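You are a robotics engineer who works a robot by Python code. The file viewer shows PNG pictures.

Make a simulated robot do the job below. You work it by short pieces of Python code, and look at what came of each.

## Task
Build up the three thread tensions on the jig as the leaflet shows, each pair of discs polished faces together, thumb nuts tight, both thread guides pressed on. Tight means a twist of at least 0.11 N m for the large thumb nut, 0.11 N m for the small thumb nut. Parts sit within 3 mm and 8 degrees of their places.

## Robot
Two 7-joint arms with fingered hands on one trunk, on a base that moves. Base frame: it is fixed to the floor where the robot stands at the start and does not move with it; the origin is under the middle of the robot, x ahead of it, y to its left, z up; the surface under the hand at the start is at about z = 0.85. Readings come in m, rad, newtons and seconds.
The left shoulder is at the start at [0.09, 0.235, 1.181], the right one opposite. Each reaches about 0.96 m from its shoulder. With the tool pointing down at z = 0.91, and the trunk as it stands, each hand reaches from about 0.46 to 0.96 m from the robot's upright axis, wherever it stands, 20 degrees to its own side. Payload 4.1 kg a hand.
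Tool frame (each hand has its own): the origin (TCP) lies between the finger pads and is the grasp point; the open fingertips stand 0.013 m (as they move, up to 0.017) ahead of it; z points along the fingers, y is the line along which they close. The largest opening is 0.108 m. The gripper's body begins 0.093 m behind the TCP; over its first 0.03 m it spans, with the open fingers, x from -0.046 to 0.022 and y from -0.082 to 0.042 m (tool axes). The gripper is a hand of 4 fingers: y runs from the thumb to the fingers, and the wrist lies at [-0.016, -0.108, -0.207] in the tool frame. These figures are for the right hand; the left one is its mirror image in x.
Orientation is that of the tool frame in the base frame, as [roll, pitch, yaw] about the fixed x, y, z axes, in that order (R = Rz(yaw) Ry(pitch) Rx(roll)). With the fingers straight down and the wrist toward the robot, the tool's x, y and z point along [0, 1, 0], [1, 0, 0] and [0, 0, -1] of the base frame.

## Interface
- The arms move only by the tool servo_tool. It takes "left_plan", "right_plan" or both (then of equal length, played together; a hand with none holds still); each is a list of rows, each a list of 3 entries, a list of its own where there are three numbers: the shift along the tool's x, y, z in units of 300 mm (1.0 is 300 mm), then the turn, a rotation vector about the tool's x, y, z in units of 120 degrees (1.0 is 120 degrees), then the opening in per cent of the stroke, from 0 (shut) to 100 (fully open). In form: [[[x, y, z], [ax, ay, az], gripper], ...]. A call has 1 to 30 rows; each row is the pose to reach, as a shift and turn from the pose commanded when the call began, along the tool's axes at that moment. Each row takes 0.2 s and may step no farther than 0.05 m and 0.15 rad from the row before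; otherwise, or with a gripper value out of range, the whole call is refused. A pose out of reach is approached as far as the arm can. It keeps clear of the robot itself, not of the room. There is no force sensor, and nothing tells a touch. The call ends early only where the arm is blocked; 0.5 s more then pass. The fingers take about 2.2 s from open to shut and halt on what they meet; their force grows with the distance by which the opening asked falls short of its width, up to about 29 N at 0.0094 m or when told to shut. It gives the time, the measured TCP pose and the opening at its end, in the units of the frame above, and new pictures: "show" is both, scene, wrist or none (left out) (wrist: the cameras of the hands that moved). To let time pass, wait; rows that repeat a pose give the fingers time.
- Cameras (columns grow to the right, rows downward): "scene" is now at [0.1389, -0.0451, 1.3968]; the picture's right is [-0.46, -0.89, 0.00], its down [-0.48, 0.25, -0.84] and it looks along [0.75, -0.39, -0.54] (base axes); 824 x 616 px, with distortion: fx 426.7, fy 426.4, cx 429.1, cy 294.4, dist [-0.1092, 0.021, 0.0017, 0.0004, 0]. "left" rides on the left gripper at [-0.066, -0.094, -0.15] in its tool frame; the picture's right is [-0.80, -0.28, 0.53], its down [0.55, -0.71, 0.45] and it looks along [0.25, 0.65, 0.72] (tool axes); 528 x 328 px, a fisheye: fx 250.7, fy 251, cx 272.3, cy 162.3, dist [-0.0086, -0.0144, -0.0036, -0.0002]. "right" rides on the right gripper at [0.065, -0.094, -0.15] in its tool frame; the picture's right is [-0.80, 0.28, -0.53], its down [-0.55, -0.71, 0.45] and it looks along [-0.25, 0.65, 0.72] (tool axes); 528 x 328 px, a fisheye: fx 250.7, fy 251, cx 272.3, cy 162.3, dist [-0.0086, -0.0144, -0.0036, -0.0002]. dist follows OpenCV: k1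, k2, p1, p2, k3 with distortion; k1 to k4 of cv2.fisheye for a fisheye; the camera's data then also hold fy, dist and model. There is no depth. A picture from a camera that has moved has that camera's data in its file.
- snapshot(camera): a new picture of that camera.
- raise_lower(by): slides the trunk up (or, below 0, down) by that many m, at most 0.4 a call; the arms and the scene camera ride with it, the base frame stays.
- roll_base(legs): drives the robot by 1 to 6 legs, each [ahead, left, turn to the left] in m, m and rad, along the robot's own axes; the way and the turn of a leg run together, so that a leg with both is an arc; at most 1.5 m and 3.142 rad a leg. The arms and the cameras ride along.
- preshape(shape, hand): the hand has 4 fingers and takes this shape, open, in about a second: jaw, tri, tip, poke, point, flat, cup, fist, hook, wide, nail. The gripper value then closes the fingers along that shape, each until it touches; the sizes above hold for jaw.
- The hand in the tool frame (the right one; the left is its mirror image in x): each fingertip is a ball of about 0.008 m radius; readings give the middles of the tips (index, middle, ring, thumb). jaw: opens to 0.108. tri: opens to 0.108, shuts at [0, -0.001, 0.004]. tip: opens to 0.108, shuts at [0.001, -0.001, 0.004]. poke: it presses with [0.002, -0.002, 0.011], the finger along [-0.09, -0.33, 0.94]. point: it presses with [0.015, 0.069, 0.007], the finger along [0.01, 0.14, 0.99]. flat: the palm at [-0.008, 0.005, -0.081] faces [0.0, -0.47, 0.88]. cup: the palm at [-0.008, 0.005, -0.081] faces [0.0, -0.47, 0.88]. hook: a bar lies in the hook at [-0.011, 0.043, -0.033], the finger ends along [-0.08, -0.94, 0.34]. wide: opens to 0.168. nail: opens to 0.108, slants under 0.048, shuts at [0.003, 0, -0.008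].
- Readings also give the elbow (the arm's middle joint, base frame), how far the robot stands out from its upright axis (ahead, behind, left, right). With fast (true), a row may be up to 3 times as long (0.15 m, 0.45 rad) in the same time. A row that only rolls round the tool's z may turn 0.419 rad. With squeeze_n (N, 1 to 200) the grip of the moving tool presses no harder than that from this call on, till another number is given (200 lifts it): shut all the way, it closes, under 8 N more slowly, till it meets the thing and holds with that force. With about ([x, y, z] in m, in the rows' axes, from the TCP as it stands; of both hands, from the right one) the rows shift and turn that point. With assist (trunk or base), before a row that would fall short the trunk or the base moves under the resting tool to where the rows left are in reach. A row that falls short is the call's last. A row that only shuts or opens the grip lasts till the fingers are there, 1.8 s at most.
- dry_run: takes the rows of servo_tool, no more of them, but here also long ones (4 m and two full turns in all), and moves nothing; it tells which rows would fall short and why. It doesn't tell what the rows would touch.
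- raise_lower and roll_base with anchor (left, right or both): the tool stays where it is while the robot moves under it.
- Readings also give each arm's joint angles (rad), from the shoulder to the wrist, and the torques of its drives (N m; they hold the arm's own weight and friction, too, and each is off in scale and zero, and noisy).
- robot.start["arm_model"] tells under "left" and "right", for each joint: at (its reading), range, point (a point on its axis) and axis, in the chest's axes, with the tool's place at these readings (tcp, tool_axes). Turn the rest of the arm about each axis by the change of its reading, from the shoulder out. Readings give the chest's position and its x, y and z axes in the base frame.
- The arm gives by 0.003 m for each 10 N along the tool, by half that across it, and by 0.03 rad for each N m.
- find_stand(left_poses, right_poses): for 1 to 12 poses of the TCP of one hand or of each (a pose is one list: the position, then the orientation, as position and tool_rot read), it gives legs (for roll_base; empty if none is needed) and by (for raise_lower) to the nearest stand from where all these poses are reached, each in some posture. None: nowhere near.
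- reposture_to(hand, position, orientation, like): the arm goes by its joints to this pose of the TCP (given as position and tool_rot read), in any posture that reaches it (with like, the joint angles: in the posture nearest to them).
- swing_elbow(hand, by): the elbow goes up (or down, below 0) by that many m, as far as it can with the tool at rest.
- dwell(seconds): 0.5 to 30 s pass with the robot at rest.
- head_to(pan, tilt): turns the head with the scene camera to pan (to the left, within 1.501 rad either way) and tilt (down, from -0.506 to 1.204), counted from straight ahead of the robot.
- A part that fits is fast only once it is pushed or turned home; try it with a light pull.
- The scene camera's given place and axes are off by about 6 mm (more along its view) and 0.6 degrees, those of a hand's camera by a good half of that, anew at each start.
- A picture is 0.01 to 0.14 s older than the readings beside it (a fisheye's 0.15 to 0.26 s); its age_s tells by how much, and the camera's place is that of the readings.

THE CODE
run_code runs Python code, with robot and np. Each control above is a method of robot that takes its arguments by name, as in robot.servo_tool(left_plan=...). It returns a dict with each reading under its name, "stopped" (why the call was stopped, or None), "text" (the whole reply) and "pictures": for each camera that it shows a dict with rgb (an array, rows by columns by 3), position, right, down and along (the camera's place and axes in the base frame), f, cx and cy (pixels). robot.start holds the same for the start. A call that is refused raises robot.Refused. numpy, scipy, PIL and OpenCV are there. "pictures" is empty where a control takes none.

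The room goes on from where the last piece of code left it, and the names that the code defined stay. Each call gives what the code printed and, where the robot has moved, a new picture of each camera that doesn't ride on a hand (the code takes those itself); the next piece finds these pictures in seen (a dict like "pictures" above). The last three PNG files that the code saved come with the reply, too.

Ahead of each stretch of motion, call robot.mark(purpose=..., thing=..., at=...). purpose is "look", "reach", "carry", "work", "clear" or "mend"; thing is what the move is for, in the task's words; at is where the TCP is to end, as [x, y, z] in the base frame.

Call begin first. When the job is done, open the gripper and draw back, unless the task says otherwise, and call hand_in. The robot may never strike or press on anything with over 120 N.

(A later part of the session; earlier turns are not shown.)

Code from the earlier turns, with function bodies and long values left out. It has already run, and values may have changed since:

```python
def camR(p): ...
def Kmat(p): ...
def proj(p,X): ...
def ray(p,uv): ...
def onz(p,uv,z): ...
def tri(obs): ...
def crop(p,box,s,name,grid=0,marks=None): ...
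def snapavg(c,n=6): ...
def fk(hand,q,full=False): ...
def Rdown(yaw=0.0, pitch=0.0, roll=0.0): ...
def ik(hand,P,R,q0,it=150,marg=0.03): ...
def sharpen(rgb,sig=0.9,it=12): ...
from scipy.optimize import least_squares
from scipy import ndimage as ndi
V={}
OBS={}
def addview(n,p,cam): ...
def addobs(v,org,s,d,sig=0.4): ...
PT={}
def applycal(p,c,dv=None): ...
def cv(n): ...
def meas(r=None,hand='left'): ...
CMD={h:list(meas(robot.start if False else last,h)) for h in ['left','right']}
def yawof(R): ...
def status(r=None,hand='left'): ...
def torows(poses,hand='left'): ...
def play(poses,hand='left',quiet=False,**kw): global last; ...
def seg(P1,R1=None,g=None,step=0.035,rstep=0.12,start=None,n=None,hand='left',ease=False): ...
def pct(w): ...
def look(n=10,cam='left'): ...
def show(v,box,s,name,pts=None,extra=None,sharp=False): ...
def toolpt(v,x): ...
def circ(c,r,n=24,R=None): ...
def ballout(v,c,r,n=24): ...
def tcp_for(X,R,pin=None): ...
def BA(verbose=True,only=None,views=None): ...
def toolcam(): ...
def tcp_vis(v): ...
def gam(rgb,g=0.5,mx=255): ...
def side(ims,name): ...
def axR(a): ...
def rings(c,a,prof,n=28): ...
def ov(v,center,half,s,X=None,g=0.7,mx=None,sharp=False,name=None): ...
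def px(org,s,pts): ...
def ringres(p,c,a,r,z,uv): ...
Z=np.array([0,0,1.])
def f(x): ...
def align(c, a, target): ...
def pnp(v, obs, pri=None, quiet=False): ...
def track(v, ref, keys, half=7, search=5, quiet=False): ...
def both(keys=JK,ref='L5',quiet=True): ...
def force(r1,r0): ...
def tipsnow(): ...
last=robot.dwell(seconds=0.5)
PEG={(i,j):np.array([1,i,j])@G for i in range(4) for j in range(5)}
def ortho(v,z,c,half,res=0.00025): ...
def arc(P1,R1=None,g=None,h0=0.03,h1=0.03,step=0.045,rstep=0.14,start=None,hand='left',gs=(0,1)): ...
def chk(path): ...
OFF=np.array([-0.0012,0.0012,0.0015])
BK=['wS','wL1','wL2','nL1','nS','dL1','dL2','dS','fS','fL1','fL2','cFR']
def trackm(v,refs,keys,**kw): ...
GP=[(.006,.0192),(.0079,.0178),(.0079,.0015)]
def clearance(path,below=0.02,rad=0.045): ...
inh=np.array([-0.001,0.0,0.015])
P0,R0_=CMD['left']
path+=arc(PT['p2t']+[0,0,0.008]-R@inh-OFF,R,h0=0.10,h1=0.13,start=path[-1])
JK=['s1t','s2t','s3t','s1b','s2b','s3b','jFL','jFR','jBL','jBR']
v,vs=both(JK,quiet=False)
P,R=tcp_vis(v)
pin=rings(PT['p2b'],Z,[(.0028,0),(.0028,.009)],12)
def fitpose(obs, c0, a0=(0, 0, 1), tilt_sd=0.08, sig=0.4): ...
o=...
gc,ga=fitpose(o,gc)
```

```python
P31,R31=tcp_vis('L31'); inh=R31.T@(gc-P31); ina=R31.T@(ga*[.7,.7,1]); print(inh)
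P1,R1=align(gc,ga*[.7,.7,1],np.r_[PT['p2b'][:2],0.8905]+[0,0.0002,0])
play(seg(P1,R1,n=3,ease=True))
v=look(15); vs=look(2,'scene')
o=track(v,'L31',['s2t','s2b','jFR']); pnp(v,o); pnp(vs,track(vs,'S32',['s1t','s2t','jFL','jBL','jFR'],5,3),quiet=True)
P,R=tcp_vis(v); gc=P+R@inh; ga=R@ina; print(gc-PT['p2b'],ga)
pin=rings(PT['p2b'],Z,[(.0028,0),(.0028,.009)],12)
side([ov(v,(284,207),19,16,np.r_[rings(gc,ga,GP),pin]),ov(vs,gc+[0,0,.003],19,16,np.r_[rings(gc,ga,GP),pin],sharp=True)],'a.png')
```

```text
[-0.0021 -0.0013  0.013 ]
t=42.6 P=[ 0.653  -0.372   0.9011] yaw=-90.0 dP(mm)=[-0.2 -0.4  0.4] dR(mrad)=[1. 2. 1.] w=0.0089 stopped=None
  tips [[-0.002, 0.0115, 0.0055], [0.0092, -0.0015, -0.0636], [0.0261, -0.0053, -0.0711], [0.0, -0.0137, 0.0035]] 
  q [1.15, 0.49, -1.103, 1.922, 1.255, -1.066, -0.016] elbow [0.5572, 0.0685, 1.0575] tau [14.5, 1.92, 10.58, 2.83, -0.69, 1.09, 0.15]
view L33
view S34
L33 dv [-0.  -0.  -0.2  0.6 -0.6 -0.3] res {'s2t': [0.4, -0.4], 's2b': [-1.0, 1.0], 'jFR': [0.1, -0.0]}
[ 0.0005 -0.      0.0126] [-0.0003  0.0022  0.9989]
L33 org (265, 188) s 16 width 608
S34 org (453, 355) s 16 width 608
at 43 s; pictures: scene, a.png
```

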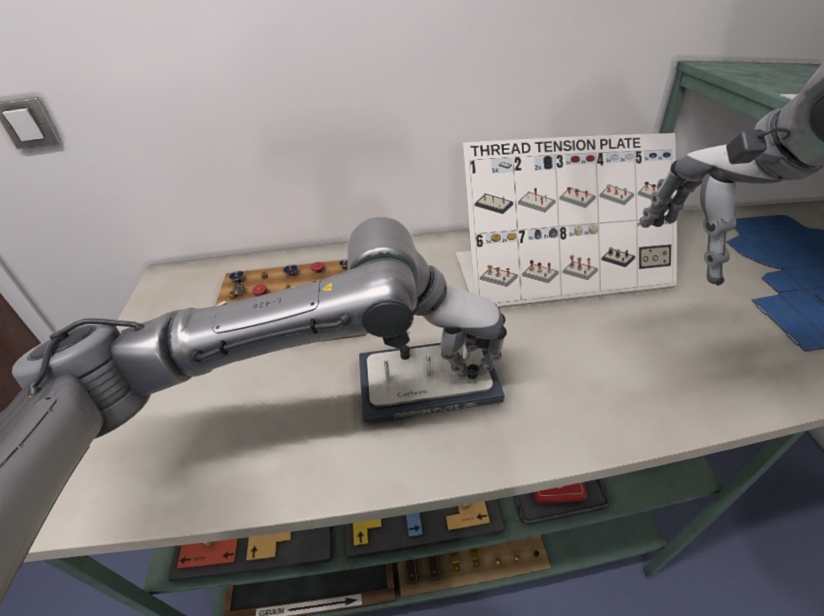

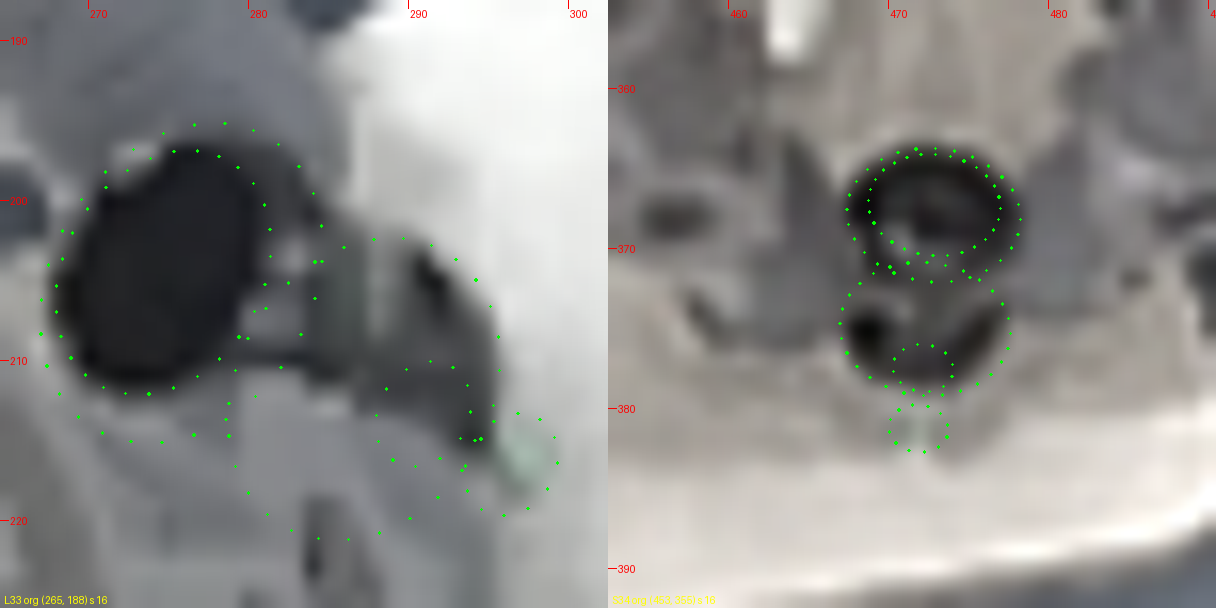

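```python
robot.mark(purpose='work',thing='thread guide',at=[0.6528,-0.3716,0.888])
P,R=CMD['left']; P=P+[-0.0004,0,0]; rfree=last
play([(P-[0,0,d],R,0) for d in (.003,.006,.009,.0115,.0125)]); print(force(last,rfree))
v=look(15); vs=look(2,'scene')
o=track(v,'L33',['s2t','jFR']); pnp(v,o); pnp(vs,track(vs,'S32',['s1t','s2t','jFL','jBL','jFR'],5,3),quiet=True)
P,R=tcp_vis(v); gc=P+R@inh; ga=R@ina; print(P,gc-PT['p2b'],ga)
side([ov(v,(284,207),19,16,np.r_[rings(PT['p2b'],Z,GP)]),ov(vs,gc+[0,0,.003],19,16,np.r_[rings(PT['p2b'],Z,GP)],sharp=True)],'a.png')
```

```text
t=44.1 P=[ 0.6509 -0.3718  0.8895] yaw=-90.0 dP(mm)=[-1.9 -0.2  1.3] dR(mrad)=[1. 2. 1.] w=0.0089 stopped=None
  tips [[-0.002, 0.0115, 0.0055], [0.0092, -0.0015, -0.0636], [0.0261, -0.0053, -0.0711], [0.0, -0.0137, 0.0035]] 
  q [1.133, 0.487, -1.115, 1.918, 1.236, -1.056, -0.023] elbow [0.5584, 0.0699, 1.0486] tau [14.74, 1.49, 10.41, 1.98, -0.6, 0.79, 0.15]
[ 0.   0.6 -0.8]
view L35
view S36
L35 dv [-0.2  1.4 -0.1 -0.1  0.4  0.9] res {'s2t': [0.2, 0.2], 'jFR': [-0.1, -0.1]}
[ 0.6509 -0.3715  0.8918] [-0.0001  0.0008  0.0012] [-0.0002  0.0012  0.9989]
L35 org (265, 188) s 16 width 608
S36 org (452, 360) s 16 width 608
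at 44 s; pictures: scene, a.png
```

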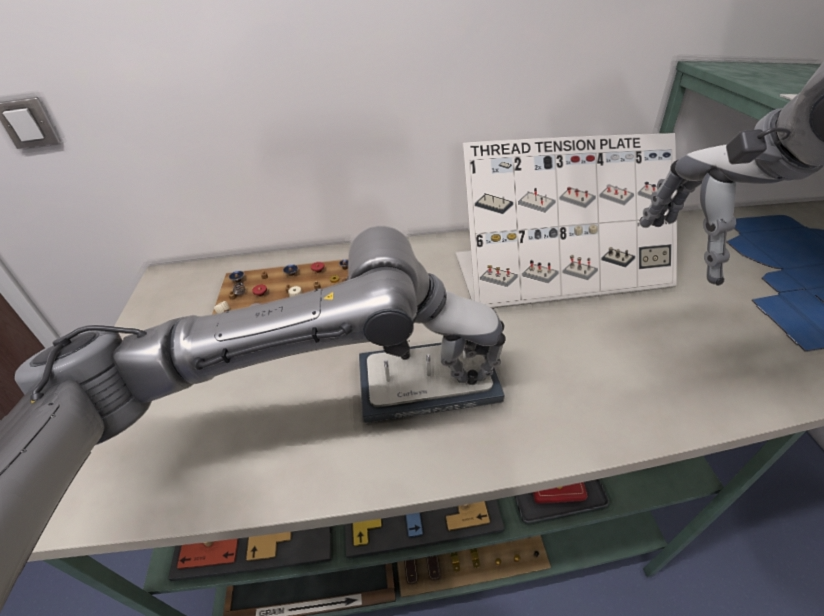

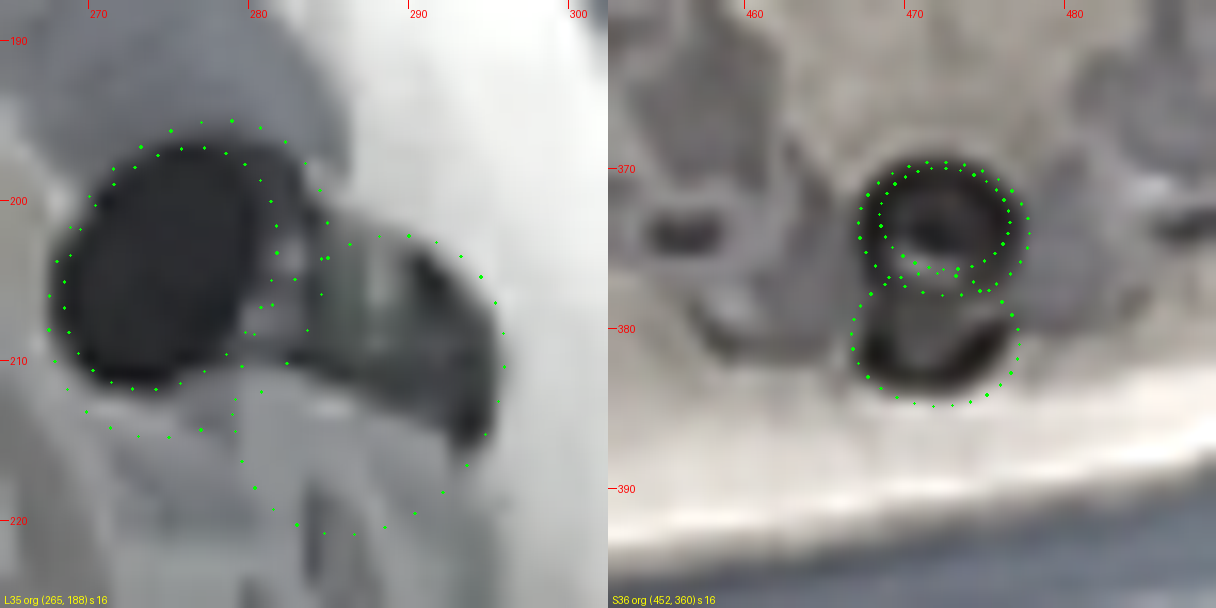

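```python
P,R=CMD['left']; R1=Rdown(-90); x,y=0.6526,-0.3720
play([(P,R,pct(.027)),(np.array([x,y,0.900]),R1,pct(.027)),(np.array([x,y,0.912]),R1,pct(.027)),(np.array([x,y,0.912]),R1,0)],squeeze_n=29); rfree=last
play([(np.array([x,y,z]),R1,0) for z in (.908,.904,.901,.899,.897)]); print(force(last,rfree))
v=look(15); vs=look(2,'scene')
o=track(v,'L33',['s2t','jFR']); pnp(v,o); pnp(vs,track(vs,'S32',['s1t','s2t','jFL','jBL','jFR'],5,3),quiet=True)
P,R=tcp_vis(v); print(P)
side([ov(v,PT['p2b']+[0,0,.01],19,14,np.r_[rings(PT['p2b'],Z,GP)]),ov(vs,gc+[0,0,.003],19,14,np.r_[rings(PT['p2b'],Z,GP)],sharp=True)],'a.png')
```

```text
t=48.0 P=[ 0.649  -0.3736  0.9144] yaw=-89.9 dP(mm)=[-3.6 -1.6  2.4] dR(mrad)=[-3.  5.  1.] w=0.0 stopped=None
  tips [[-0.0021, 0.0042, 0.0039], [0.0088, -0.0041, -0.0537], [0.0265, -0.0061, -0.0611], [-0.0005, -0.0069, 0.0026]] 
  q [1.187, 0.483, -1.091, 1.906, 1.314, -1.108, -0.003] elbow [0.5653, 0.0617, 1.0673] tau [15.36, 1.46, 10.18, 2.54, -0.63, 0.92, 0.18]
t=49.5 P=[ 0.6514 -0.3719  0.9066] yaw=-89.8 dP(mm)=[-1.2  0.1  9.6] dR(mrad)=[-3. -1.  3.] w=0.0 stopped=None
  tips [[-0.0014, 0.0038, 0.0047], [0.0087, -0.0033, -0.0615], [0.0274, -0.0048, -0.0685], [-0.0017, -0.0044, 0.0028]] 
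  q [1.178, 0.478, -1.098, 1.894, 1.306, -1.101, -0.016] elbow [0.5639, 0.061, 1.0639] tau [9.87, -0.06, -0.05, -1.23, -0.1, -1.04, -0.03]
[  2.   -2.  -20.3]
view L37
view S38
L37 dv [ 0.4  1.5 -0.   0.5 -0.5  1.1] res {'s2t': [0.1, 0.1], 'jFR': [-0.1, -0.0]}
[ 0.6506 -0.3714  0.9092]
L37 org (272, 195) s 14 width 532
S38 org (452, 360) s 14 width 532
at 53 s; pictures: scene, a.png
```

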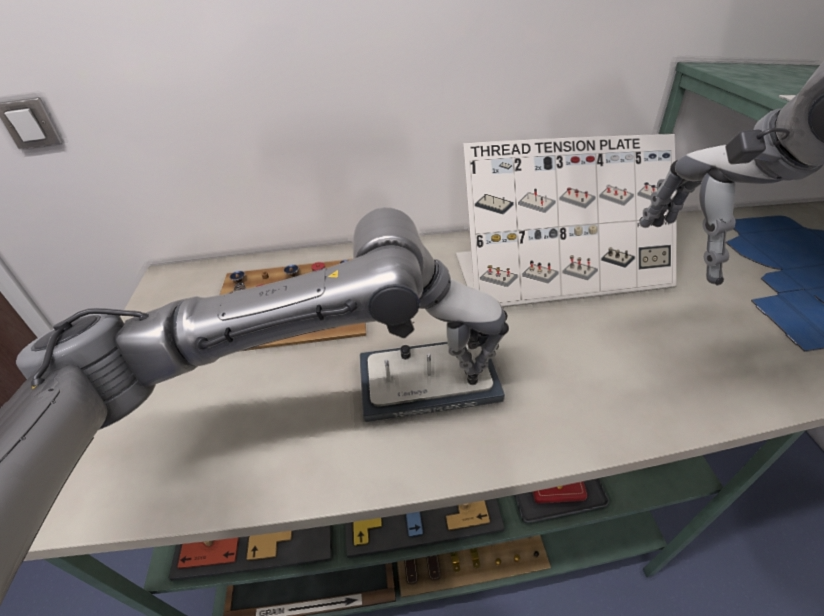

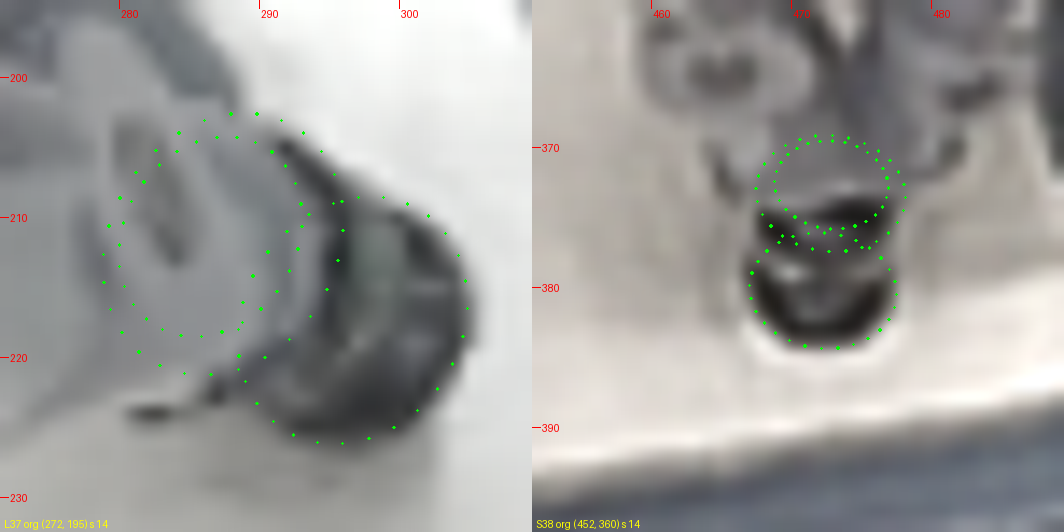

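```python
x,y=0.6515,-0.3722
play([(np.array([x,y,.906]),R1,0),(np.array([x,y,.912]),R1,pct(.012)),(np.array([x,y,.912]),R1,pct(.028)),(np.array([x,y,.906]),R1,pct(.028)),(np.array([x,y,.897]),R1,pct(.028)),(np.array([x,y,.890]),R1,pct(.028)),(np.array([x,y,.890]),R1,0)],squeeze_n=3); rfree=last
play([(np.array([x,y,z]),R1,0) for z in (.892,.894,.896,.8962)]); print(force(last,rfree))
v=look(15); vs=look(2,'scene')
o=track(v,'L33',['s2t','jFR']); pnp(v,o); pnp(vs,track(vs,'S32',['s1t','s2t','jFL','jBL','jFR'],5,3),quiet=True)
P,R=tcp_vis(v); print(P)
side([ov(v,PT['p2b']+[0,0,.01],19,14,np.r_[rings(PT['p2b'],Z,GP)]),ov(vs,gc+[0,0,.003],19,14,np.r_[rings(PT['p2b'],Z,GP)],sharp=True)],'a.png')
```

```text
t=56.7 P=[ 0.6496 -0.3737  0.8899] yaw=-90.0 dP(mm)=[-1.9 -1.5 -0.1] dR(mrad)=[-3.  3.  0.] w=0.0125 stopped=None
  tips [[-0.0008, 0.0116, 0.0031], [0.009, -0.0041, -0.0562], [0.0265, -0.0068, -0.0639], [0.0002, -0.0171, 0.0023]] 
  q [1.154, 0.471, -1.115, 1.892, 1.279, -1.086, -0.019] elbow [0.5594, 0.0613, 1.0554] tau [15.65, 0.15, 11.07, 3.28, -0.65, 1.27, 0.25]
t=57.8 P=[ 0.6497 -0.3722  0.8962] yaw=-90.1 dP(mm)=[-1.8  0.   0. ] dR(mrad)=[-3.  3. -2.] w=0.01 stopped=None
  tips [[-0.0011, 0.0111, 0.005], [0.009, -0.0042, -0.0568], [0.0274, -0.007, -0.0656], [0.0002, -0.0171, 0.0023]] 
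  q [1.161, 0.473, -1.108, 1.895, 1.288, -1.091, -0.017] elbow [0.5632, 0.0632, 1.0579] tau [16.63, 2.09, 13.12, 2.23, -0.81, 1.22, 0.12]
[0.9 2.2 2.9]
view L39
view S40
L39 dv [-0.6  1.   0.2 -0.1  0.8  0.1] res {'s2t': [0.1, 0.2], 'jFR': [-0.0, -0.3]}
[ 0.6499 -0.3732  0.8966]
L39 org (265, 193) s 14 width 532
S40 org (452, 360) s 14 width 532
at 58 s; pictures: scene, a.png
```

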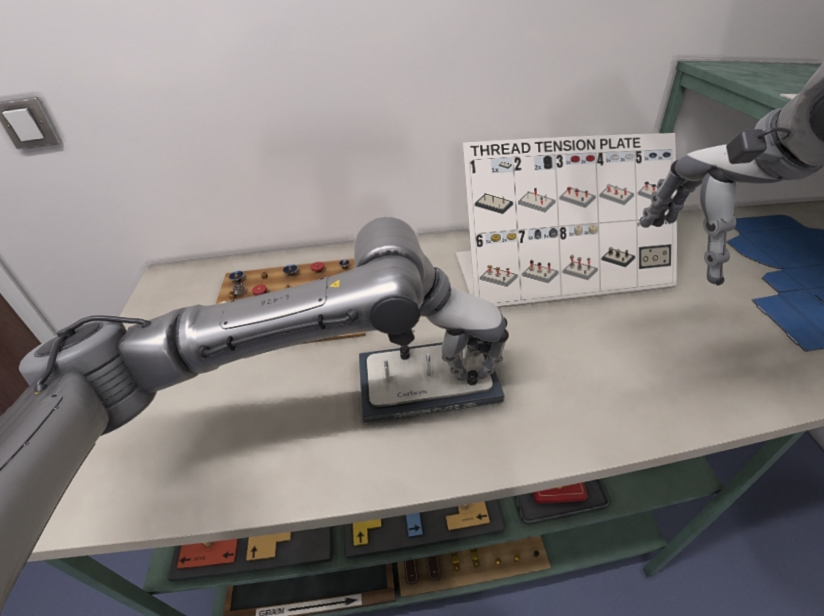

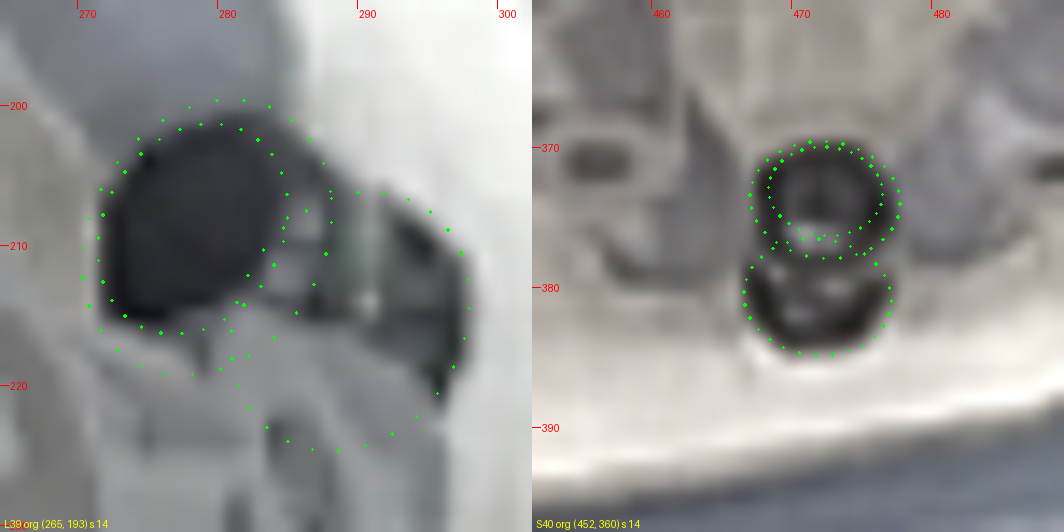

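```python
def handspheres(w):
    h=w*500+8; d=h-17.5
    th=np.array([[0,-h,3,8],[0,-(h+13-.2*d),-11,8],[0,-(41+.2*d),-44,11],[0,-45,-85,16]],float)
    ix=np.array([[0,h,4,8],[0,h+10.5-.2*d,-11,7],[0,31+.5*d,-39,9],[-5,32,-80,10]],float)
    out=[]
    for c in (th,ix):
        for a,b in zip(c[:-1],c[1:]): out+=list(np.linspace(a,b,5))
    return np.array(out)/1000
OBJ={}
for k,X in PEG.items(): OBJ[f'peg{k[0]}{k[1]}']=(X[:2],.0065,.868); OBJ[f'pin{k[0]}{k[1]}']=(X[:2],.0025,.875)
for k,r,z in [('fL1',.015,.8725),('fL2',.015,.8725),('fS',.0105,.8725),('dL1',.017,.873),('dL2',.017,.873),('dS',.012,.873),('uL1',.017,.875),('uL2',.017,.875),('uS',.012,.875),('wL1',.015,.865),('wL2',.015,.865),('wS',.01,.865),('nL1',.013,.875),('nS',.01,.875)]: OBJ[k]=(PT[k][:2],r,z)
OBJ['cL1']=(np.array([.942,.040]),.014,.882);OBJ['cL2']=(np.array([.940,-.189]),.014,.882);OBJ['cS']=(np.array([.890,-.193]),.01,.88);OBJ['nL2']=(np.array([.890,.060]),.015,.884)
def clear(P,R,w,skip=()):
    S=handspheres(w); C=P+S[:,:3]@R.T; best=(1,None)
    for k,(xy,r,z) in OBJ.items():
        if k in skip: continue
        dh=np.maximum(np.linalg.norm(C[:,:2]-xy,axis=1)-r,0); dz=np.maximum(C[:,2]-z,0); d=(np.hypot(dh,dz)-S[:,3]).min()
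        if d<best[0]: best=(d,k)
    return best
CH=np.array(last['chest position']); qref=np.array([1.1,0.6,-0.95,1.5,1.1,-1.3,0.3])
def yawtable(k,X,w,yaws=range(-110,41,10),skip=()):
    out=[]
    for yw in yaws:
        R=Rdown(yw); P=tcp_for(X,R); d,o=clear(P,R,w,(k,)+tuple(skip))
        q,e,mg=ik('left',P-CH,R,qref,50); out.append(f"{yw}:{d*1000:.0f}{'' if e<1e-3 and q[3]>0.45 else 'x'}")
    print(k,' '.join(out))
for k,w in [('fL1',.042),('fL2',.042),('fS',.033),('dL1',.046),('dL2',.046),('dS',.036),('uL1',.046),('uL2',.046),('uS',.036)]: yawtable(k,np.r_[PT[k][:2],.870],w)
```

```text
fL1 -110:-8x -100:-8x -90:-8x -80:-3x -70:3 -60:9 -50:14 -40:13 -30:8 -20:3 -10:0 0:-1 10:-0 20:2 30:6 40:7
fL2 -110:3x -100:-0x -90:-2x -80:-1x -70:1x -60:6x -50:11x -40:13 -30:12 -20:12 -10:12 0:11 10:11 20:11 30:8 40:7
fS -110:9 -100:9 -90:9 -80:9 -70:9 -60:9 -50:9 -40:9 -30:10 -20:10 -10:10 0:10 10:10 20:10 30:10 40:10
dL1 -110:6x -100:5 -90:6 -80:9 -70:13 -60:16 -50:16 -40:15 -30:10 -20:4 -10:1 0:-1 10:0 20:3 30:6 40:10
dL2 -110:-4 -100:-8 -90:-8 -80:-8 -70:-6 -60:-0 -50:5 -40:11 -30:16 -20:14 -10:10 0:8 10:9 20:12 30:16 40:13
dS -110:6 -100:3 -90:2 -80:2 -70:4 -60:8 -50:11 -40:11 -30:11 -20:11 -10:11 0:11 10:11 20:11 30:11 40:11
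uL1 -110:14x -100:11x -90:9x -80:10x -70:14x -60:16x -50:15x -40:15x -30:11 -20:5 -10:-1 0:-8 10:-8 20:-8 30:-8 40:-3
uL2 -110:5x -100:1x -90:-1x -80:0x -70:3x -60:8x -50:13x -40:15 -30:14 -20:14 -10:12 0:9 10:10 20:14 30:14 40:14
uS -110:7x -100:4x -90:3x -80:4x -70:6x -60:10x -50:6x -40:4 -30:3 -20:3 -10:5 0:3 10:-0 20:-1 30:1 40:5x
at 58 s; pictures: none, as the robot has not moved
```

```python
def pathclear(path,w=0.04,below=None):
    # least gap between the hand (and a held part) and the studs along a path
    Ps=[]; 
    seq=[(CMD['left'][0],CMD['left'][1],0)]+list(path)
    S=handspheres(w); S=np.r_[S,[[.02,0,-.055,.018],[.025,.025,-.045,.014]]]
    if below: S=np.r_[S,[[0,0,.004,below]]]
    res={}
    for a,b in zip(seq[:-1],seq[1:]):
        for s in np.linspace(0,1,5):
            P=a[0]+(b[0]-a[0])*s; C=P+S[:,:3]@b[1].T
            for k,(r,z) in STK.items():
                dh=np.maximum(np.linalg.norm(C[:,:2]-PT[k][:2],axis=1)-r,0); dz=np.maximum(C[:,2]-z,0)
                res[k]=min(res.get(k,1),(np.hypot(dh,dz)-S[:,3]).min())
    return {k:round(x*1000) for k,x in res.items()}
STK={'s1t':(.003,.923),'s2t':(.003,.923),'s3t':(.003,.923)}
def boardlook(refs=('L27','L3','L2','L1'),quiet=False):
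    v=look(12); o=trackm(v,list(refs),[k for k in BK if k not in GONE]); pnp(v,o,pri=np.r_[[.0015]*3,[.002]*3],quiet=quiet)
    vs=look(2,'scene'); pnp(vs,track(vs,'S2',[k for k in BK if k not in GONE],5,3),quiet=True)
    P,R=tcp_vis(v); print('tcp',P,'vs cmd',((P-CMD['left'][0])*1000).round(1)); return v,vs
GONE=set(); BK=['wS','wL1','wL2','nL1','nS','dL1','dL2','dS','fS','fL1','fL2','uL1','uL2','uS']
robot.mark(purpose='clear',thing='thread guide',at=[0.6515,-0.372,0.93])
P,R=CMD['left']
play([(P,R,pct(.028))],quiet=True)
X=np.r_[PT['fL1'][:2],.8702]; R=Rdown(-45)
robot.mark(purpose='reach',thing='large felt washer',at=tcp_for(X,R).tolist())
path=seg(P+[0,0,.02],n=1)
path+=arc(tcp_for(X,R)-OFF+[0,0,0.02],R,pct(.042),h0=0.11,h1=0.08,start=path[-1])
pc=pathclear(path,0.03); print(pc)
if chk(path) and min(pc.values())>4: play(path)
v,vs=boardlook()
FL=[(.0145,.002),(.0145,-.002),(.0035,.002)]
side([ov(v,X,32,11,rings(X,Z,FL)),ov(vs,X,22,16,rings(X,Z,FL),sharp=True)],'a.png')
show(v,(0,0,528,328),2,'b.png')
```

```text
{'s1t': 56, 's2t': 19, 's3t': 18}
22 every row is in reach
t=63.8 P=[ 0.9322 -0.0074  0.8934] yaw=-45.0 dP(mm)=[-1.7 -0.6  1.1] dR(mrad)=[-2.  5.  1.] w=0.0369 stopped=None
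  tips [[0.0006, 0.0276, 0.0049], [0.0099, -0.0038, -0.0511], [0.0267, -0.0077, -0.0598], [0.0018, -0.0293, 0.0033]] 
  q [1.127, 0.778, -0.908, 1.176, 1.464, -1.019, -0.286] elbow [0.5293, 0.1722, 1.0998] tau [18.08, 7.09, 9.35, 1.08, -0.53, 1.02, 0.2]
view L41
L41 dv [-0.5  0.8  0.3 -0.5  0.4 -2.2] res {'wS': [-0.9, -0.0], 'wL1': [-0.6, -0.2], 'wL2': [0.7, -0.0], 'nL1': [0.3, -0.0], 'nS': [-0.1, 0.2], 'dL2': [-0.2, 0.0], 'dS': [0.0, -0.1], 'fL2': [0.3, 0.2], 'uS': [0.3, -0.1]}
view S42
tcp [ 0.9321 -0.0064  0.8952] vs cmd [-1.8  0.4  2.9]
L41 org (259, 185) s 11 width 704
S42 org (237, 268) s 16 width 704
at 64 s; pictures: scene, a.png, b.png
```

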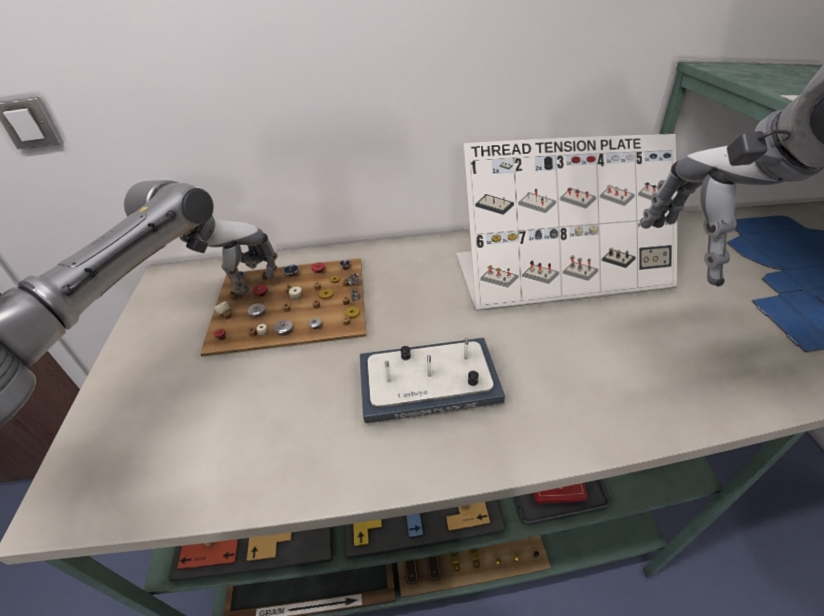

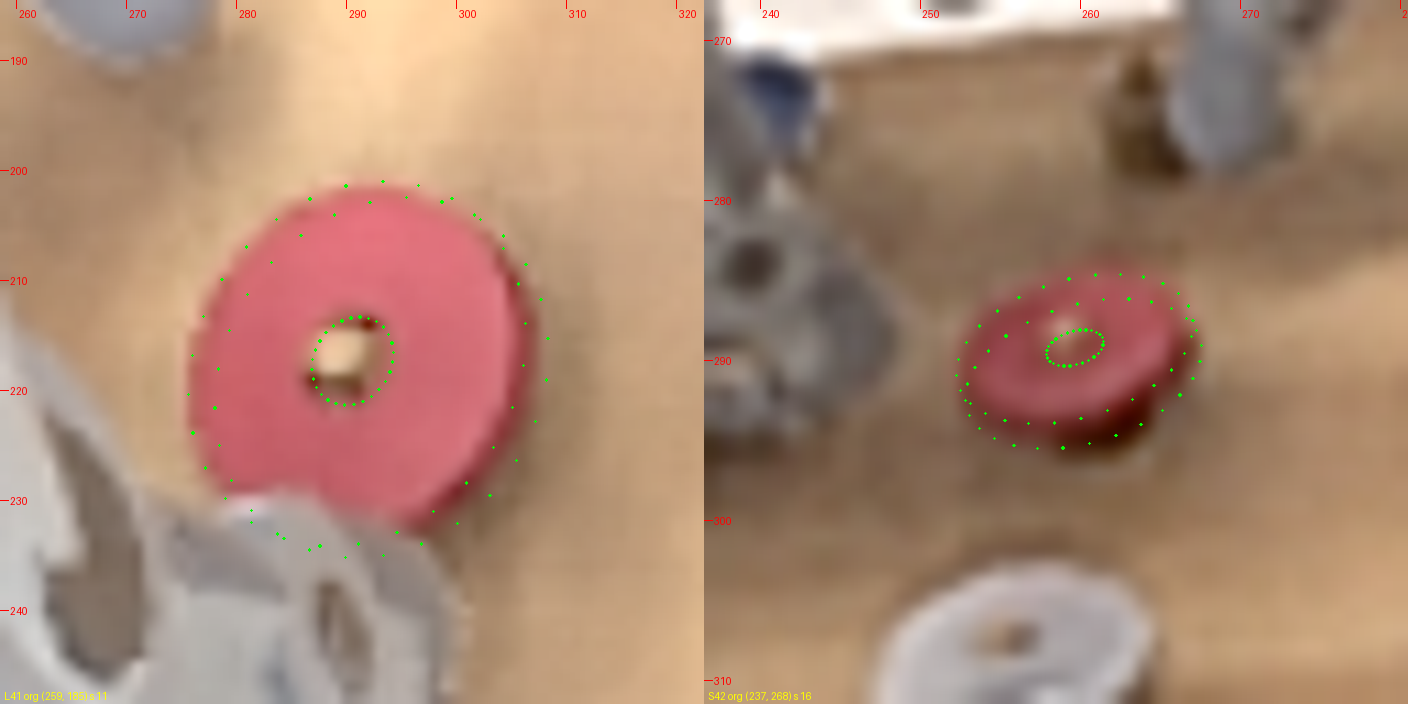

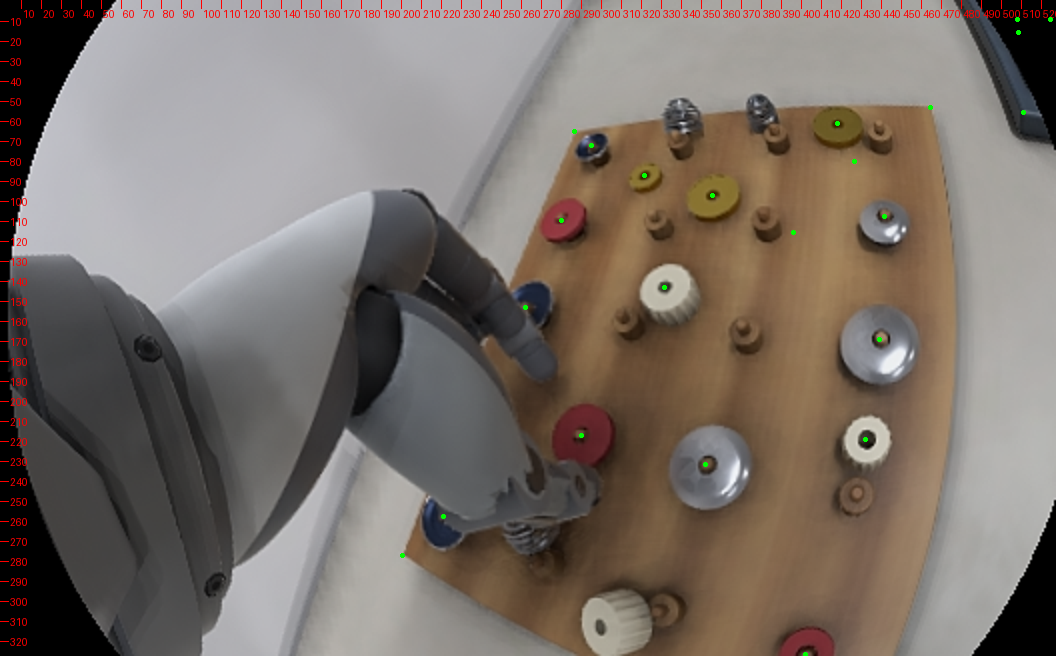

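```python
def hand_from_tips(tips):
    t=np.array(tips)*1000; hi=t[0,1]; ht=-t[3,1]; di=hi-17.5; dt=ht-17.5
    th=np.array([[*t[3],8],[t[3,0],-(ht+13-.2*dt),-11,10],[0,-(41+.2*dt),-44,13],[0,-45,-85,20]],float)
    ix=np.array([[*t[0],8],[t[0,0],hi+10.5-.2*di,-11,8],[0,31+.5*di,-39,10],[-5,32,-80,11]],float)
    out=[]
    for c in (th,ix):
        for a,b in zip(c[:-1],c[1:]): out+=list(np.linspace(a,b,6))
    return np.array(out)/1000
def occl(v,X,tcp,marg=0.0012):
    p=cv(v); S=hand_from_tips(V[v]['tips']); P,R=tcp; C=P+S[:,:3]@R.T
    d=X-p['position']; L=np.linalg.norm(d,axis=1); d=d/L[:,None]; Cc=C-p['position']
    t=d@Cc.T; dist=np.sqrt(np.maximum((Cc**2).sum(1)[None]-t**2,0))
    return ((dist<S[:,3]+marg)&(t<L[:,None]+0.004)).any(1)
def autofit(views,c0,a0,model,tcp=None,win=(2.0,1.2,0.9),tilt_sd=0.08,z_pri=None,free=(),n=48,quiet=False,chan=None):
    ps={v:cv(v) for v in views}; imgs={}
    for v in views:
        im=gam(ps[v]['rgb'],0.7) if chan is None else chan(ps[v]['rgb'])
        im=im.reshape(im.shape[0],im.shape[1],-1); imgs[v]=[ndi.spline_filter(im[...,k],3) for k in range(im.shape[2])]
    M=np.array([[m[0],m[1]] for m in model],float); t0=np.array(a0[:2])/a0[2]
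    x=np.r_[c0,t0,[M[i,j] for i,j in free]]
    def unpack(x):
        m=M.copy()
        for k,(i,j) in enumerate(free): m[i,j]=x[5+k]
        return x[:3],np.r_[x[3:5],1],m
    for w in win:
        c,a,m=unpack(x); R=axR(a); data=[]
        for v in views:
            p=ps[v]
            for i,md in enumerate(model):
                if len(md)>3 and V[v]['cam'] not in md[3]: continue
                nn=max(12,int(n*min(1,m[i,0]/0.012)*(1 if V[v]['cam']!='scene' else 0.6)))
                cen=c+R[:,2]*m[i,1]; X=circ(cen,m[i,0],nn,R); tocam=p['position']-cen; tocam-=R[:,2]*(tocam@R[:,2]); tocam/=np.linalg.norm(tocam)
                cs=(X-cen)@tocam/m[i,0]; keep={'all':cs>-2,'far':cs<0.15,'near':cs>0.0,'sides':np.abs(cs)<0.6}[md[2]]
                if tcp is not None: keep&=~occl(v,X,tcp)
                U=proj(p,X); T=np.roll(U,-1,0)-np.roll(U,1,0); N=np.c_[T[:,1],-T[:,0]]; N/=np.linalg.norm(N,axis=1)[:,None]
                s=np.arange(-w-.2,w+.21,0.1)
                for j in np.where(keep)[0]:
                    q=U[j]+s[:,None]*N[j]
                    if q.min()<1 or q[:,0].max()>p['rgb'].shape[1]-2 or q[:,1].max()>p['rgb'].shape[0]-2: continue
                    pr=np.stack([ndi.map_coordinates(I,[q[:,1],q[:,0]],order=3,prefilter=False) for I in imgs[v]],1)
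                    g=np.linalg.norm(pr[4:]-pr[:-4],axis=1); k=g.argmax()
                    if 0<k<len(g)-1 and g[k]>2.0: data.append((v,i,j,nn,q[k+2],N[j],min(1,g[k]/8)))
        grp={}
        for d in data: grp.setdefault((d[0],d[1],d[3]),[]).append(d)
        grp={k:(np.array([d[2] for d in ds]),np.array([d[4] for d in ds]),np.array([d[5] for d in ds]),np.array([d[6] for d in ds])) for k,ds in grp.items()}
        def f(x):
            c,a,m=unpack(x); R=axR(a); res=[]
            for (v,i,nn),(J,Q,N,W) in grp.items():
                U=proj(ps[v],circ(c+R[:,2]*m[i,1],m[i,0],nn,R)[J]); res.append(((U-Q)*N).sum(1)*W/0.3)
            res.append((x[3:5]-t0)/tilt_sd)
            if z_pri is not None: res.append([(x[2]-z_pri[0])/z_pri[1]])
            res.append((x[5:]-np.array([M[i,j] for i,j in free]))/0.001)
            return np.concatenate(res)
        s_=least_squares(f,x,x_scale=[.001]*3+[.05]*2+[.001]*len(free),loss='soft_l1'); x=s_.x
    c,a,m=unpack(x); a/=np.linalg.norm(a)
    if not quiet:
        sd=np.sqrt(np.diag(np.linalg.inv(s_.jac.T@s_.jac)))
        print('fit',c,'tilt',np.degrees(np.arctan(x[3:5])).round(1),'rms',(np.sqrt((s_.fun**2).mean())*0.3).round(2),'sd',(sd[:5]*[1000,1000,1000,57,57]).round(1),'n',{k[:2]:len(g[0]) for k,g in grp.items()},'model',(m*1000).round(1).tolist() if free else '')
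    return c,a,[(r,z) for r,z in m]
def pair(v,vs,c,a,m,extra=None,name='a.png',h=(30,18),s=(10,16)):
    X=rings(c,a,m); X=X if extra is None else np.r_[X,extra]
    side([ov(v,c,h[0],s[0],X),ov(vs,c,h[1],s[1],X,sharp=True)],name)
MF=[(.014,.0015,'all'),(.014,-.0015,'near')]
c,a,m=autofit([v,vs],X+[0,0,.001],Z,MF,tcp_vis(v),free=[(0,0),(1,0),(1,1)])
pair(v,vs,c,a,m)
```

```text
fit [ 0.9325 -0.0048  0.8712] tilt [0.2 0.7] rms 0.26 sd [0.2 0.1 0.3 0.9 0.7] n {('L41', 0): 37, ('L41', 1): 15, ('S42', 0): 25, ('S42', 1): 12} model [[14.1, 1.5], [14.2, 1.5]]
L41 org (260, 187) s 10 width 600
S42 org (241, 271) s 16 width 576
at 64 s; pictures: a.png
```

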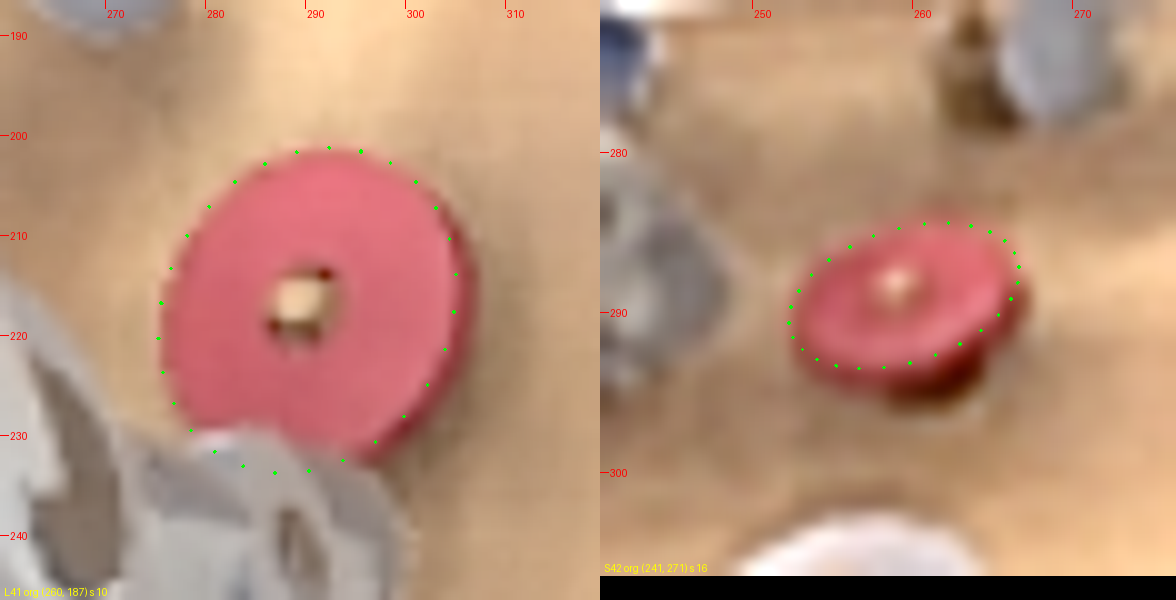

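```python
PIN=np.array([0.0005,-0.0008,0.004])
def pick(v,X,sq=5,dz=0.0005,R=None,ref_keys=None):
    P,Rv=tcp_vis(v); Rc=CMD['left'][1]
    if R is not None: Rv=R@Rc.T@Rv
    R=Rc if R is None else R
    T=CMD['left'][0]+tcp_for(X,Rv)-P+[0,0,dz]
    play(seg(T,R,n=4,ease=True)+[(T,R,0)],squeeze_n=sq)
    v2=look(12); o=trackm(v2,[v],[k for k in BK if k not in GONE]); pnp(v2,o,pri=np.r_[[.0015]*3,[.002]*3],quiet=True)
    vs=look(2,'scene'); pnp(vs,track(vs,'S2',[k for k in BK if k not in GONE],5,3),quiet=True)
    P,R=tcp_vis(v2); print('tcp',P,'vs cmd',((P-CMD['left'][0])*1000).round(1),'n',len(o),'target in tool',(R.T@(X-P)*1000).round(1)); return v2,vs
GONE.add('fL1')
MF=[(.0141,.0017,'all')]
v,vs=pick(v,c-[0,0,.0002])
c,a,m=autofit([v,vs],c,Z,MF,tcp_vis(v)); P,R=tcp_vis(v); inh=R.T@(c-P); ina=R.T@a; print(inh,ina)
pair(v,vs,c,a,m)
```

```text
t=66.1 P=[ 0.9319 -0.0056  0.8722] yaw=-45.0 dP(mm)=[-2.6  0.5 -0.5] dR(mrad)=[-2.  5.  1.] w=0.0202 stopped=None
  tips [[0.0002, 0.0175, 0.0053], [0.0101, -0.0036, -0.0554], [0.0275, -0.0072, -0.0642], [0.0011, -0.0205, 0.0033]] 
  q [1.107, 0.759, -0.909, 1.148, 1.457, -0.997, -0.311] elbow [0.533, 0.1685, 1.0858] tau [17.86, 7.49, 8.71, 2.2, -0.54, 0.91, 0.19]
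view L43
view S44
tcp [ 0.933  -0.0053  0.8736] vs cmd [-1.5  0.8  1. ] n 11 target in tool [-0.  -0.7  2.6]
fit [ 0.9323 -0.0045  0.872 ] tilt [-1.2  0.9] rms 0.27 sd [0.3 0.1 0.3 0.7 1. ] n {('L43', 0): 27, ('S44', 0): 20} model 
[ 0.     -0.001   0.0017] [-0.0117 -0.026  -0.9996]
L43 org (248, 179) s 10 width 600
S44 org (241, 271) s 16 width 576
at 66 s; pictures: scene, a.png
```

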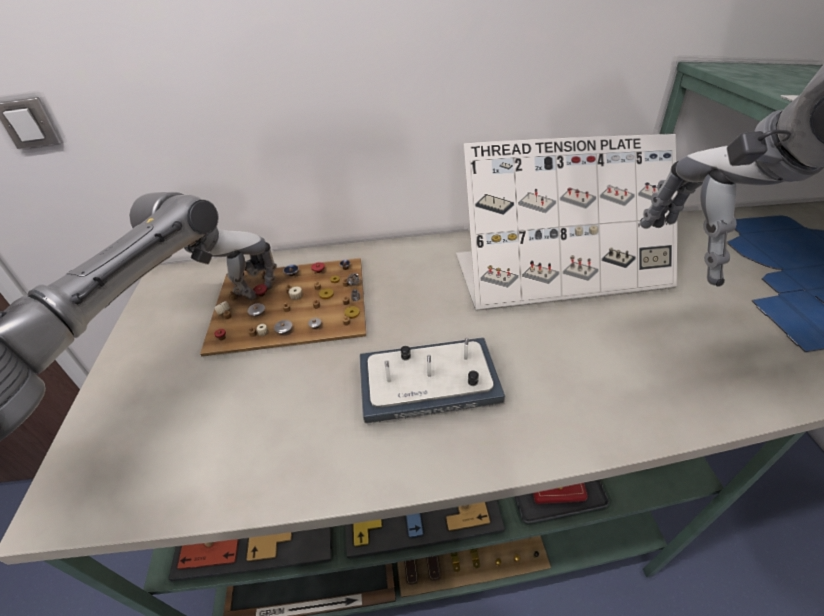

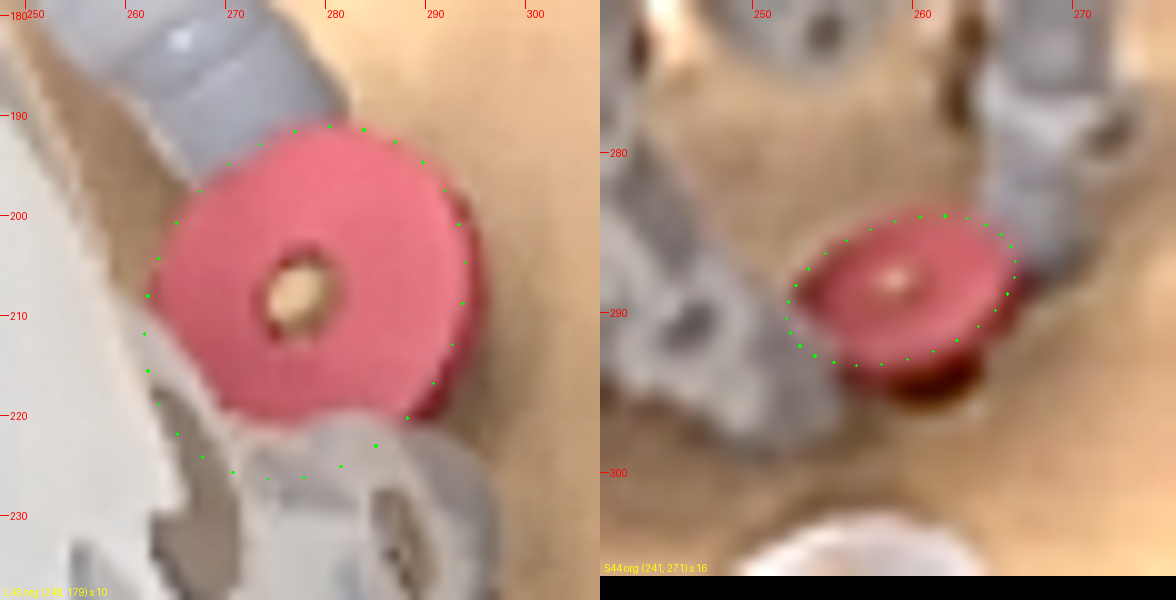

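```python
JK=['s1t','s2t','s3t','s1b','s2b','s3b','jFL','jFR','jBL','jBR']
def stud(k): return np.r_[(PT[k+'t'][:2]*2+PT[k+'b'][:2])/3,0.9228]
def carry(k,inh,up=0.008,yaw=-90,thing='',w=0.03,below=0.016,sq=None,ina=None):
    R=Rdown(yaw)
    if ina is not None: R=axR(R@ina).T@R
    T=stud(k)+[0,0,up]-R@inh
    robot.mark(purpose='carry',thing=thing,at=T.tolist())
    P0=CMD['left'][0]
    path=seg(P0+[0,0,0.014],n=2)
    path+=arc(T-OFF,R,h0=0.09,h1=0.05,start=path[-1])
    pc=pathclear(path[:-3],w,below); print(pc)
    if chk(path) and min(pc.values())>3: play(path,**({'squeeze_n':sq} if sq else {}))
def jiglook(refs=('L5','L31'),keys=None,quiet=False,sref='S2'):
    keys=keys or JK
    v=look(15); o=trackm(v,list(refs),keys); pnp(v,o,pri=np.r_[[.0012]*3,[.002]*3],quiet=quiet)
    vs=look(2,'scene'); o2=track(vs,sref,keys,5,3); pnp(vs,o2,quiet=True)
    P,R=tcp_vis(v); print('tcp',P,'vs cmd',((P-CMD['left'][0])*1000).round(1),'scene n',len(o2)); return v,vs
def studrings(k): return rings(stud(k),Z,[(.0028,0),(.003,-.0452)],10)
carry('s2',inh,thing='large felt washer')
v,vs=jiglook()
P,R=tcp_vis(v); c,a,m=autofit([v,vs],P+R@inh,R@ina,MF,(P,R)); print('off',((c-stud('s2'))*1000).round(1),'inh',R.T@(c-P))
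pair(v,vs,c,a,m+[(.0035,.0017)],studrings('s2'),h=(36,22),s=(10,16))
show(v,(0,0,528,328),2,'b.png',pts=JK)
```

```text
{'s1t': 27, 's2t': -5, 's3t': 34}
20 every row is in reach
view L45
Traceback (most recent call last):
  File "code47", line 16, in jiglook
    v=look(15); o=trackm(v,list(refs),keys); pnp(v,o,pri=np.r_[[.0012]*3,[.002]*3],quiet=quiet)
                                             ~~~^^^^^^^^^^^^^^^^^^^^^^^^^^^^^^^^^^^^^^^^^^^^^^^
  File "code23", line 13, in pnp
    s=least_squares(f,np.zeros(6),x_scale=.001,loss='soft_l1'); DV[v]=s.x
  File "code23", line 12, in <lambda>
    f=lambda d: np.r_[((proj(applycal(V[v],CAL[V[v]['cam']],d),X)-U)/0.35).ravel(),d/pri]
                        ~~~~^^^^^^^^^^^^^^^^^^^^^^^^^^^^^^^^^^^^^
  File "code2", line 12, in proj
    Xc=(X-p['position'])@camR(p)
        ~^~~~~~~~~~~~~~
ValueError: operands could not be broadcast together with shapes (1,0) (3,)
at 66 s; pictures: scene
```

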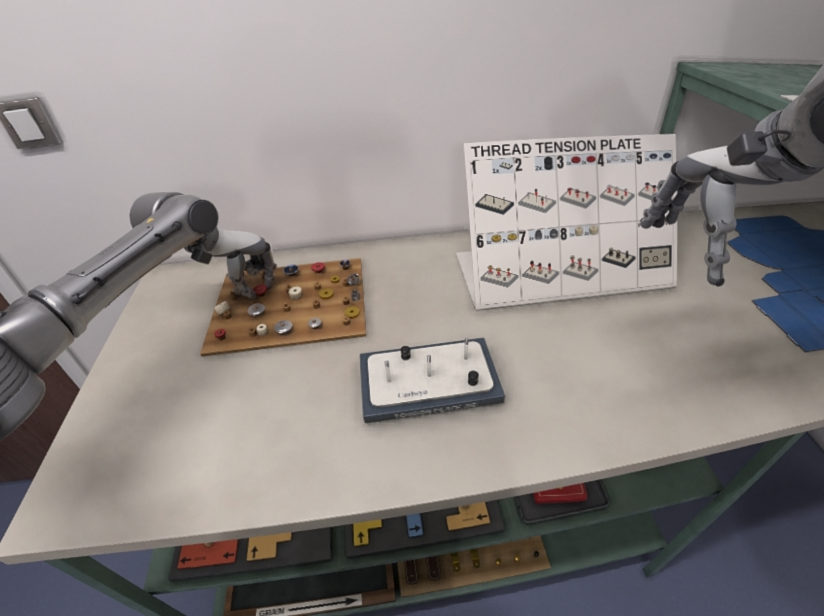

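```python
def carry(k,inh,up=0.008,yaw=-90,thing='',w=0.03,below=0.016,sq=None,ina=None,h1=0.05,lift=0.014):
    R=Rdown(yaw)
    if ina is not None: R=axR(R@ina).T@R
    T=stud(k)+[0,0,up]-R@inh
    robot.mark(purpose='carry',thing=thing,at=T.tolist())
    P0=CMD['left'][0]
    path=seg(P0+[0,0,lift],n=2)
    path+=arc(T-OFF,R,h0=0.09,h1=h1,start=path[-1])
    pc=pathclear(path,w,below); pc[k+'t']=pathclear(path,w)[k+'t']; print(pc)
    assert chk(path) and min(pc.values())>3
    play(path,**({'squeeze_n':sq} if sq else {}))
carry('s2',inh,thing='large felt washer')
v,vs=jiglook()
P,R=tcp_vis(v); c,a,m=autofit([v,vs],P+R@inh,R@ina,MF,(P,R)); print('off',((c-stud('s2'))*1000).round(1),'inh',R.T@(c-P))
pair(v,vs,c,a,m+[(.0035,.0017)],studrings('s2'),h=(36,22),s=(10,16))
show(v,(0,0,528,328),2,'b.png',pts=JK)
```

```text
{'s1t': 25, 's2t': 11, 's3t': 31}
20 every row is in reach
t=70.6 P=[ 0.6714 -0.311   0.9313] yaw=-89.7 dP(mm)=[-1.1 -0.6  0.3] dR(mrad)=[-1.  1.  6.] w=0.0189 stopped=None
  tips [[0.0002, 0.0175, 0.0053], [0.0092, -0.003, -0.0609], [0.0265, -0.0054, -0.069], [0.0011, -0.0205, 0.0033]] 
  q [1.159, 0.613, -1.018, 1.944, 1.417, -1.14, -0.106] elbow [0.5537, 0.1138, 1.0816] tau [15.23, 3.01, 10.93, 0.73, -0.75, 1.04, 0.16]
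view L46
L46 dv [-0.5  3.1  1.3  0.2  0.2 -0.9] res {'jFR': [0.1, -0.2], 'jFL': [0.0, 0.2]}
view S47
tcp [ 0.6716 -0.308   0.9335] vs cmd [-0.9  2.4  2.5] scene n 8
fit [ 0.6724 -0.3089  0.9291] tilt [-9.6  7.6] rms 0.3 sd [0.2 0.2 0.3 1.  1.4] n {('L46', 0): 24, ('S47', 0): 19} model 
off [ 1.1 -0.8  6.3] inh [0.0008 0.0009 0.0044]
L46 org (242, 172) s 10 width 720
S47 org (406, 330) s 16 width 704
at 71 s; pictures: scene, a.png, b.png
```

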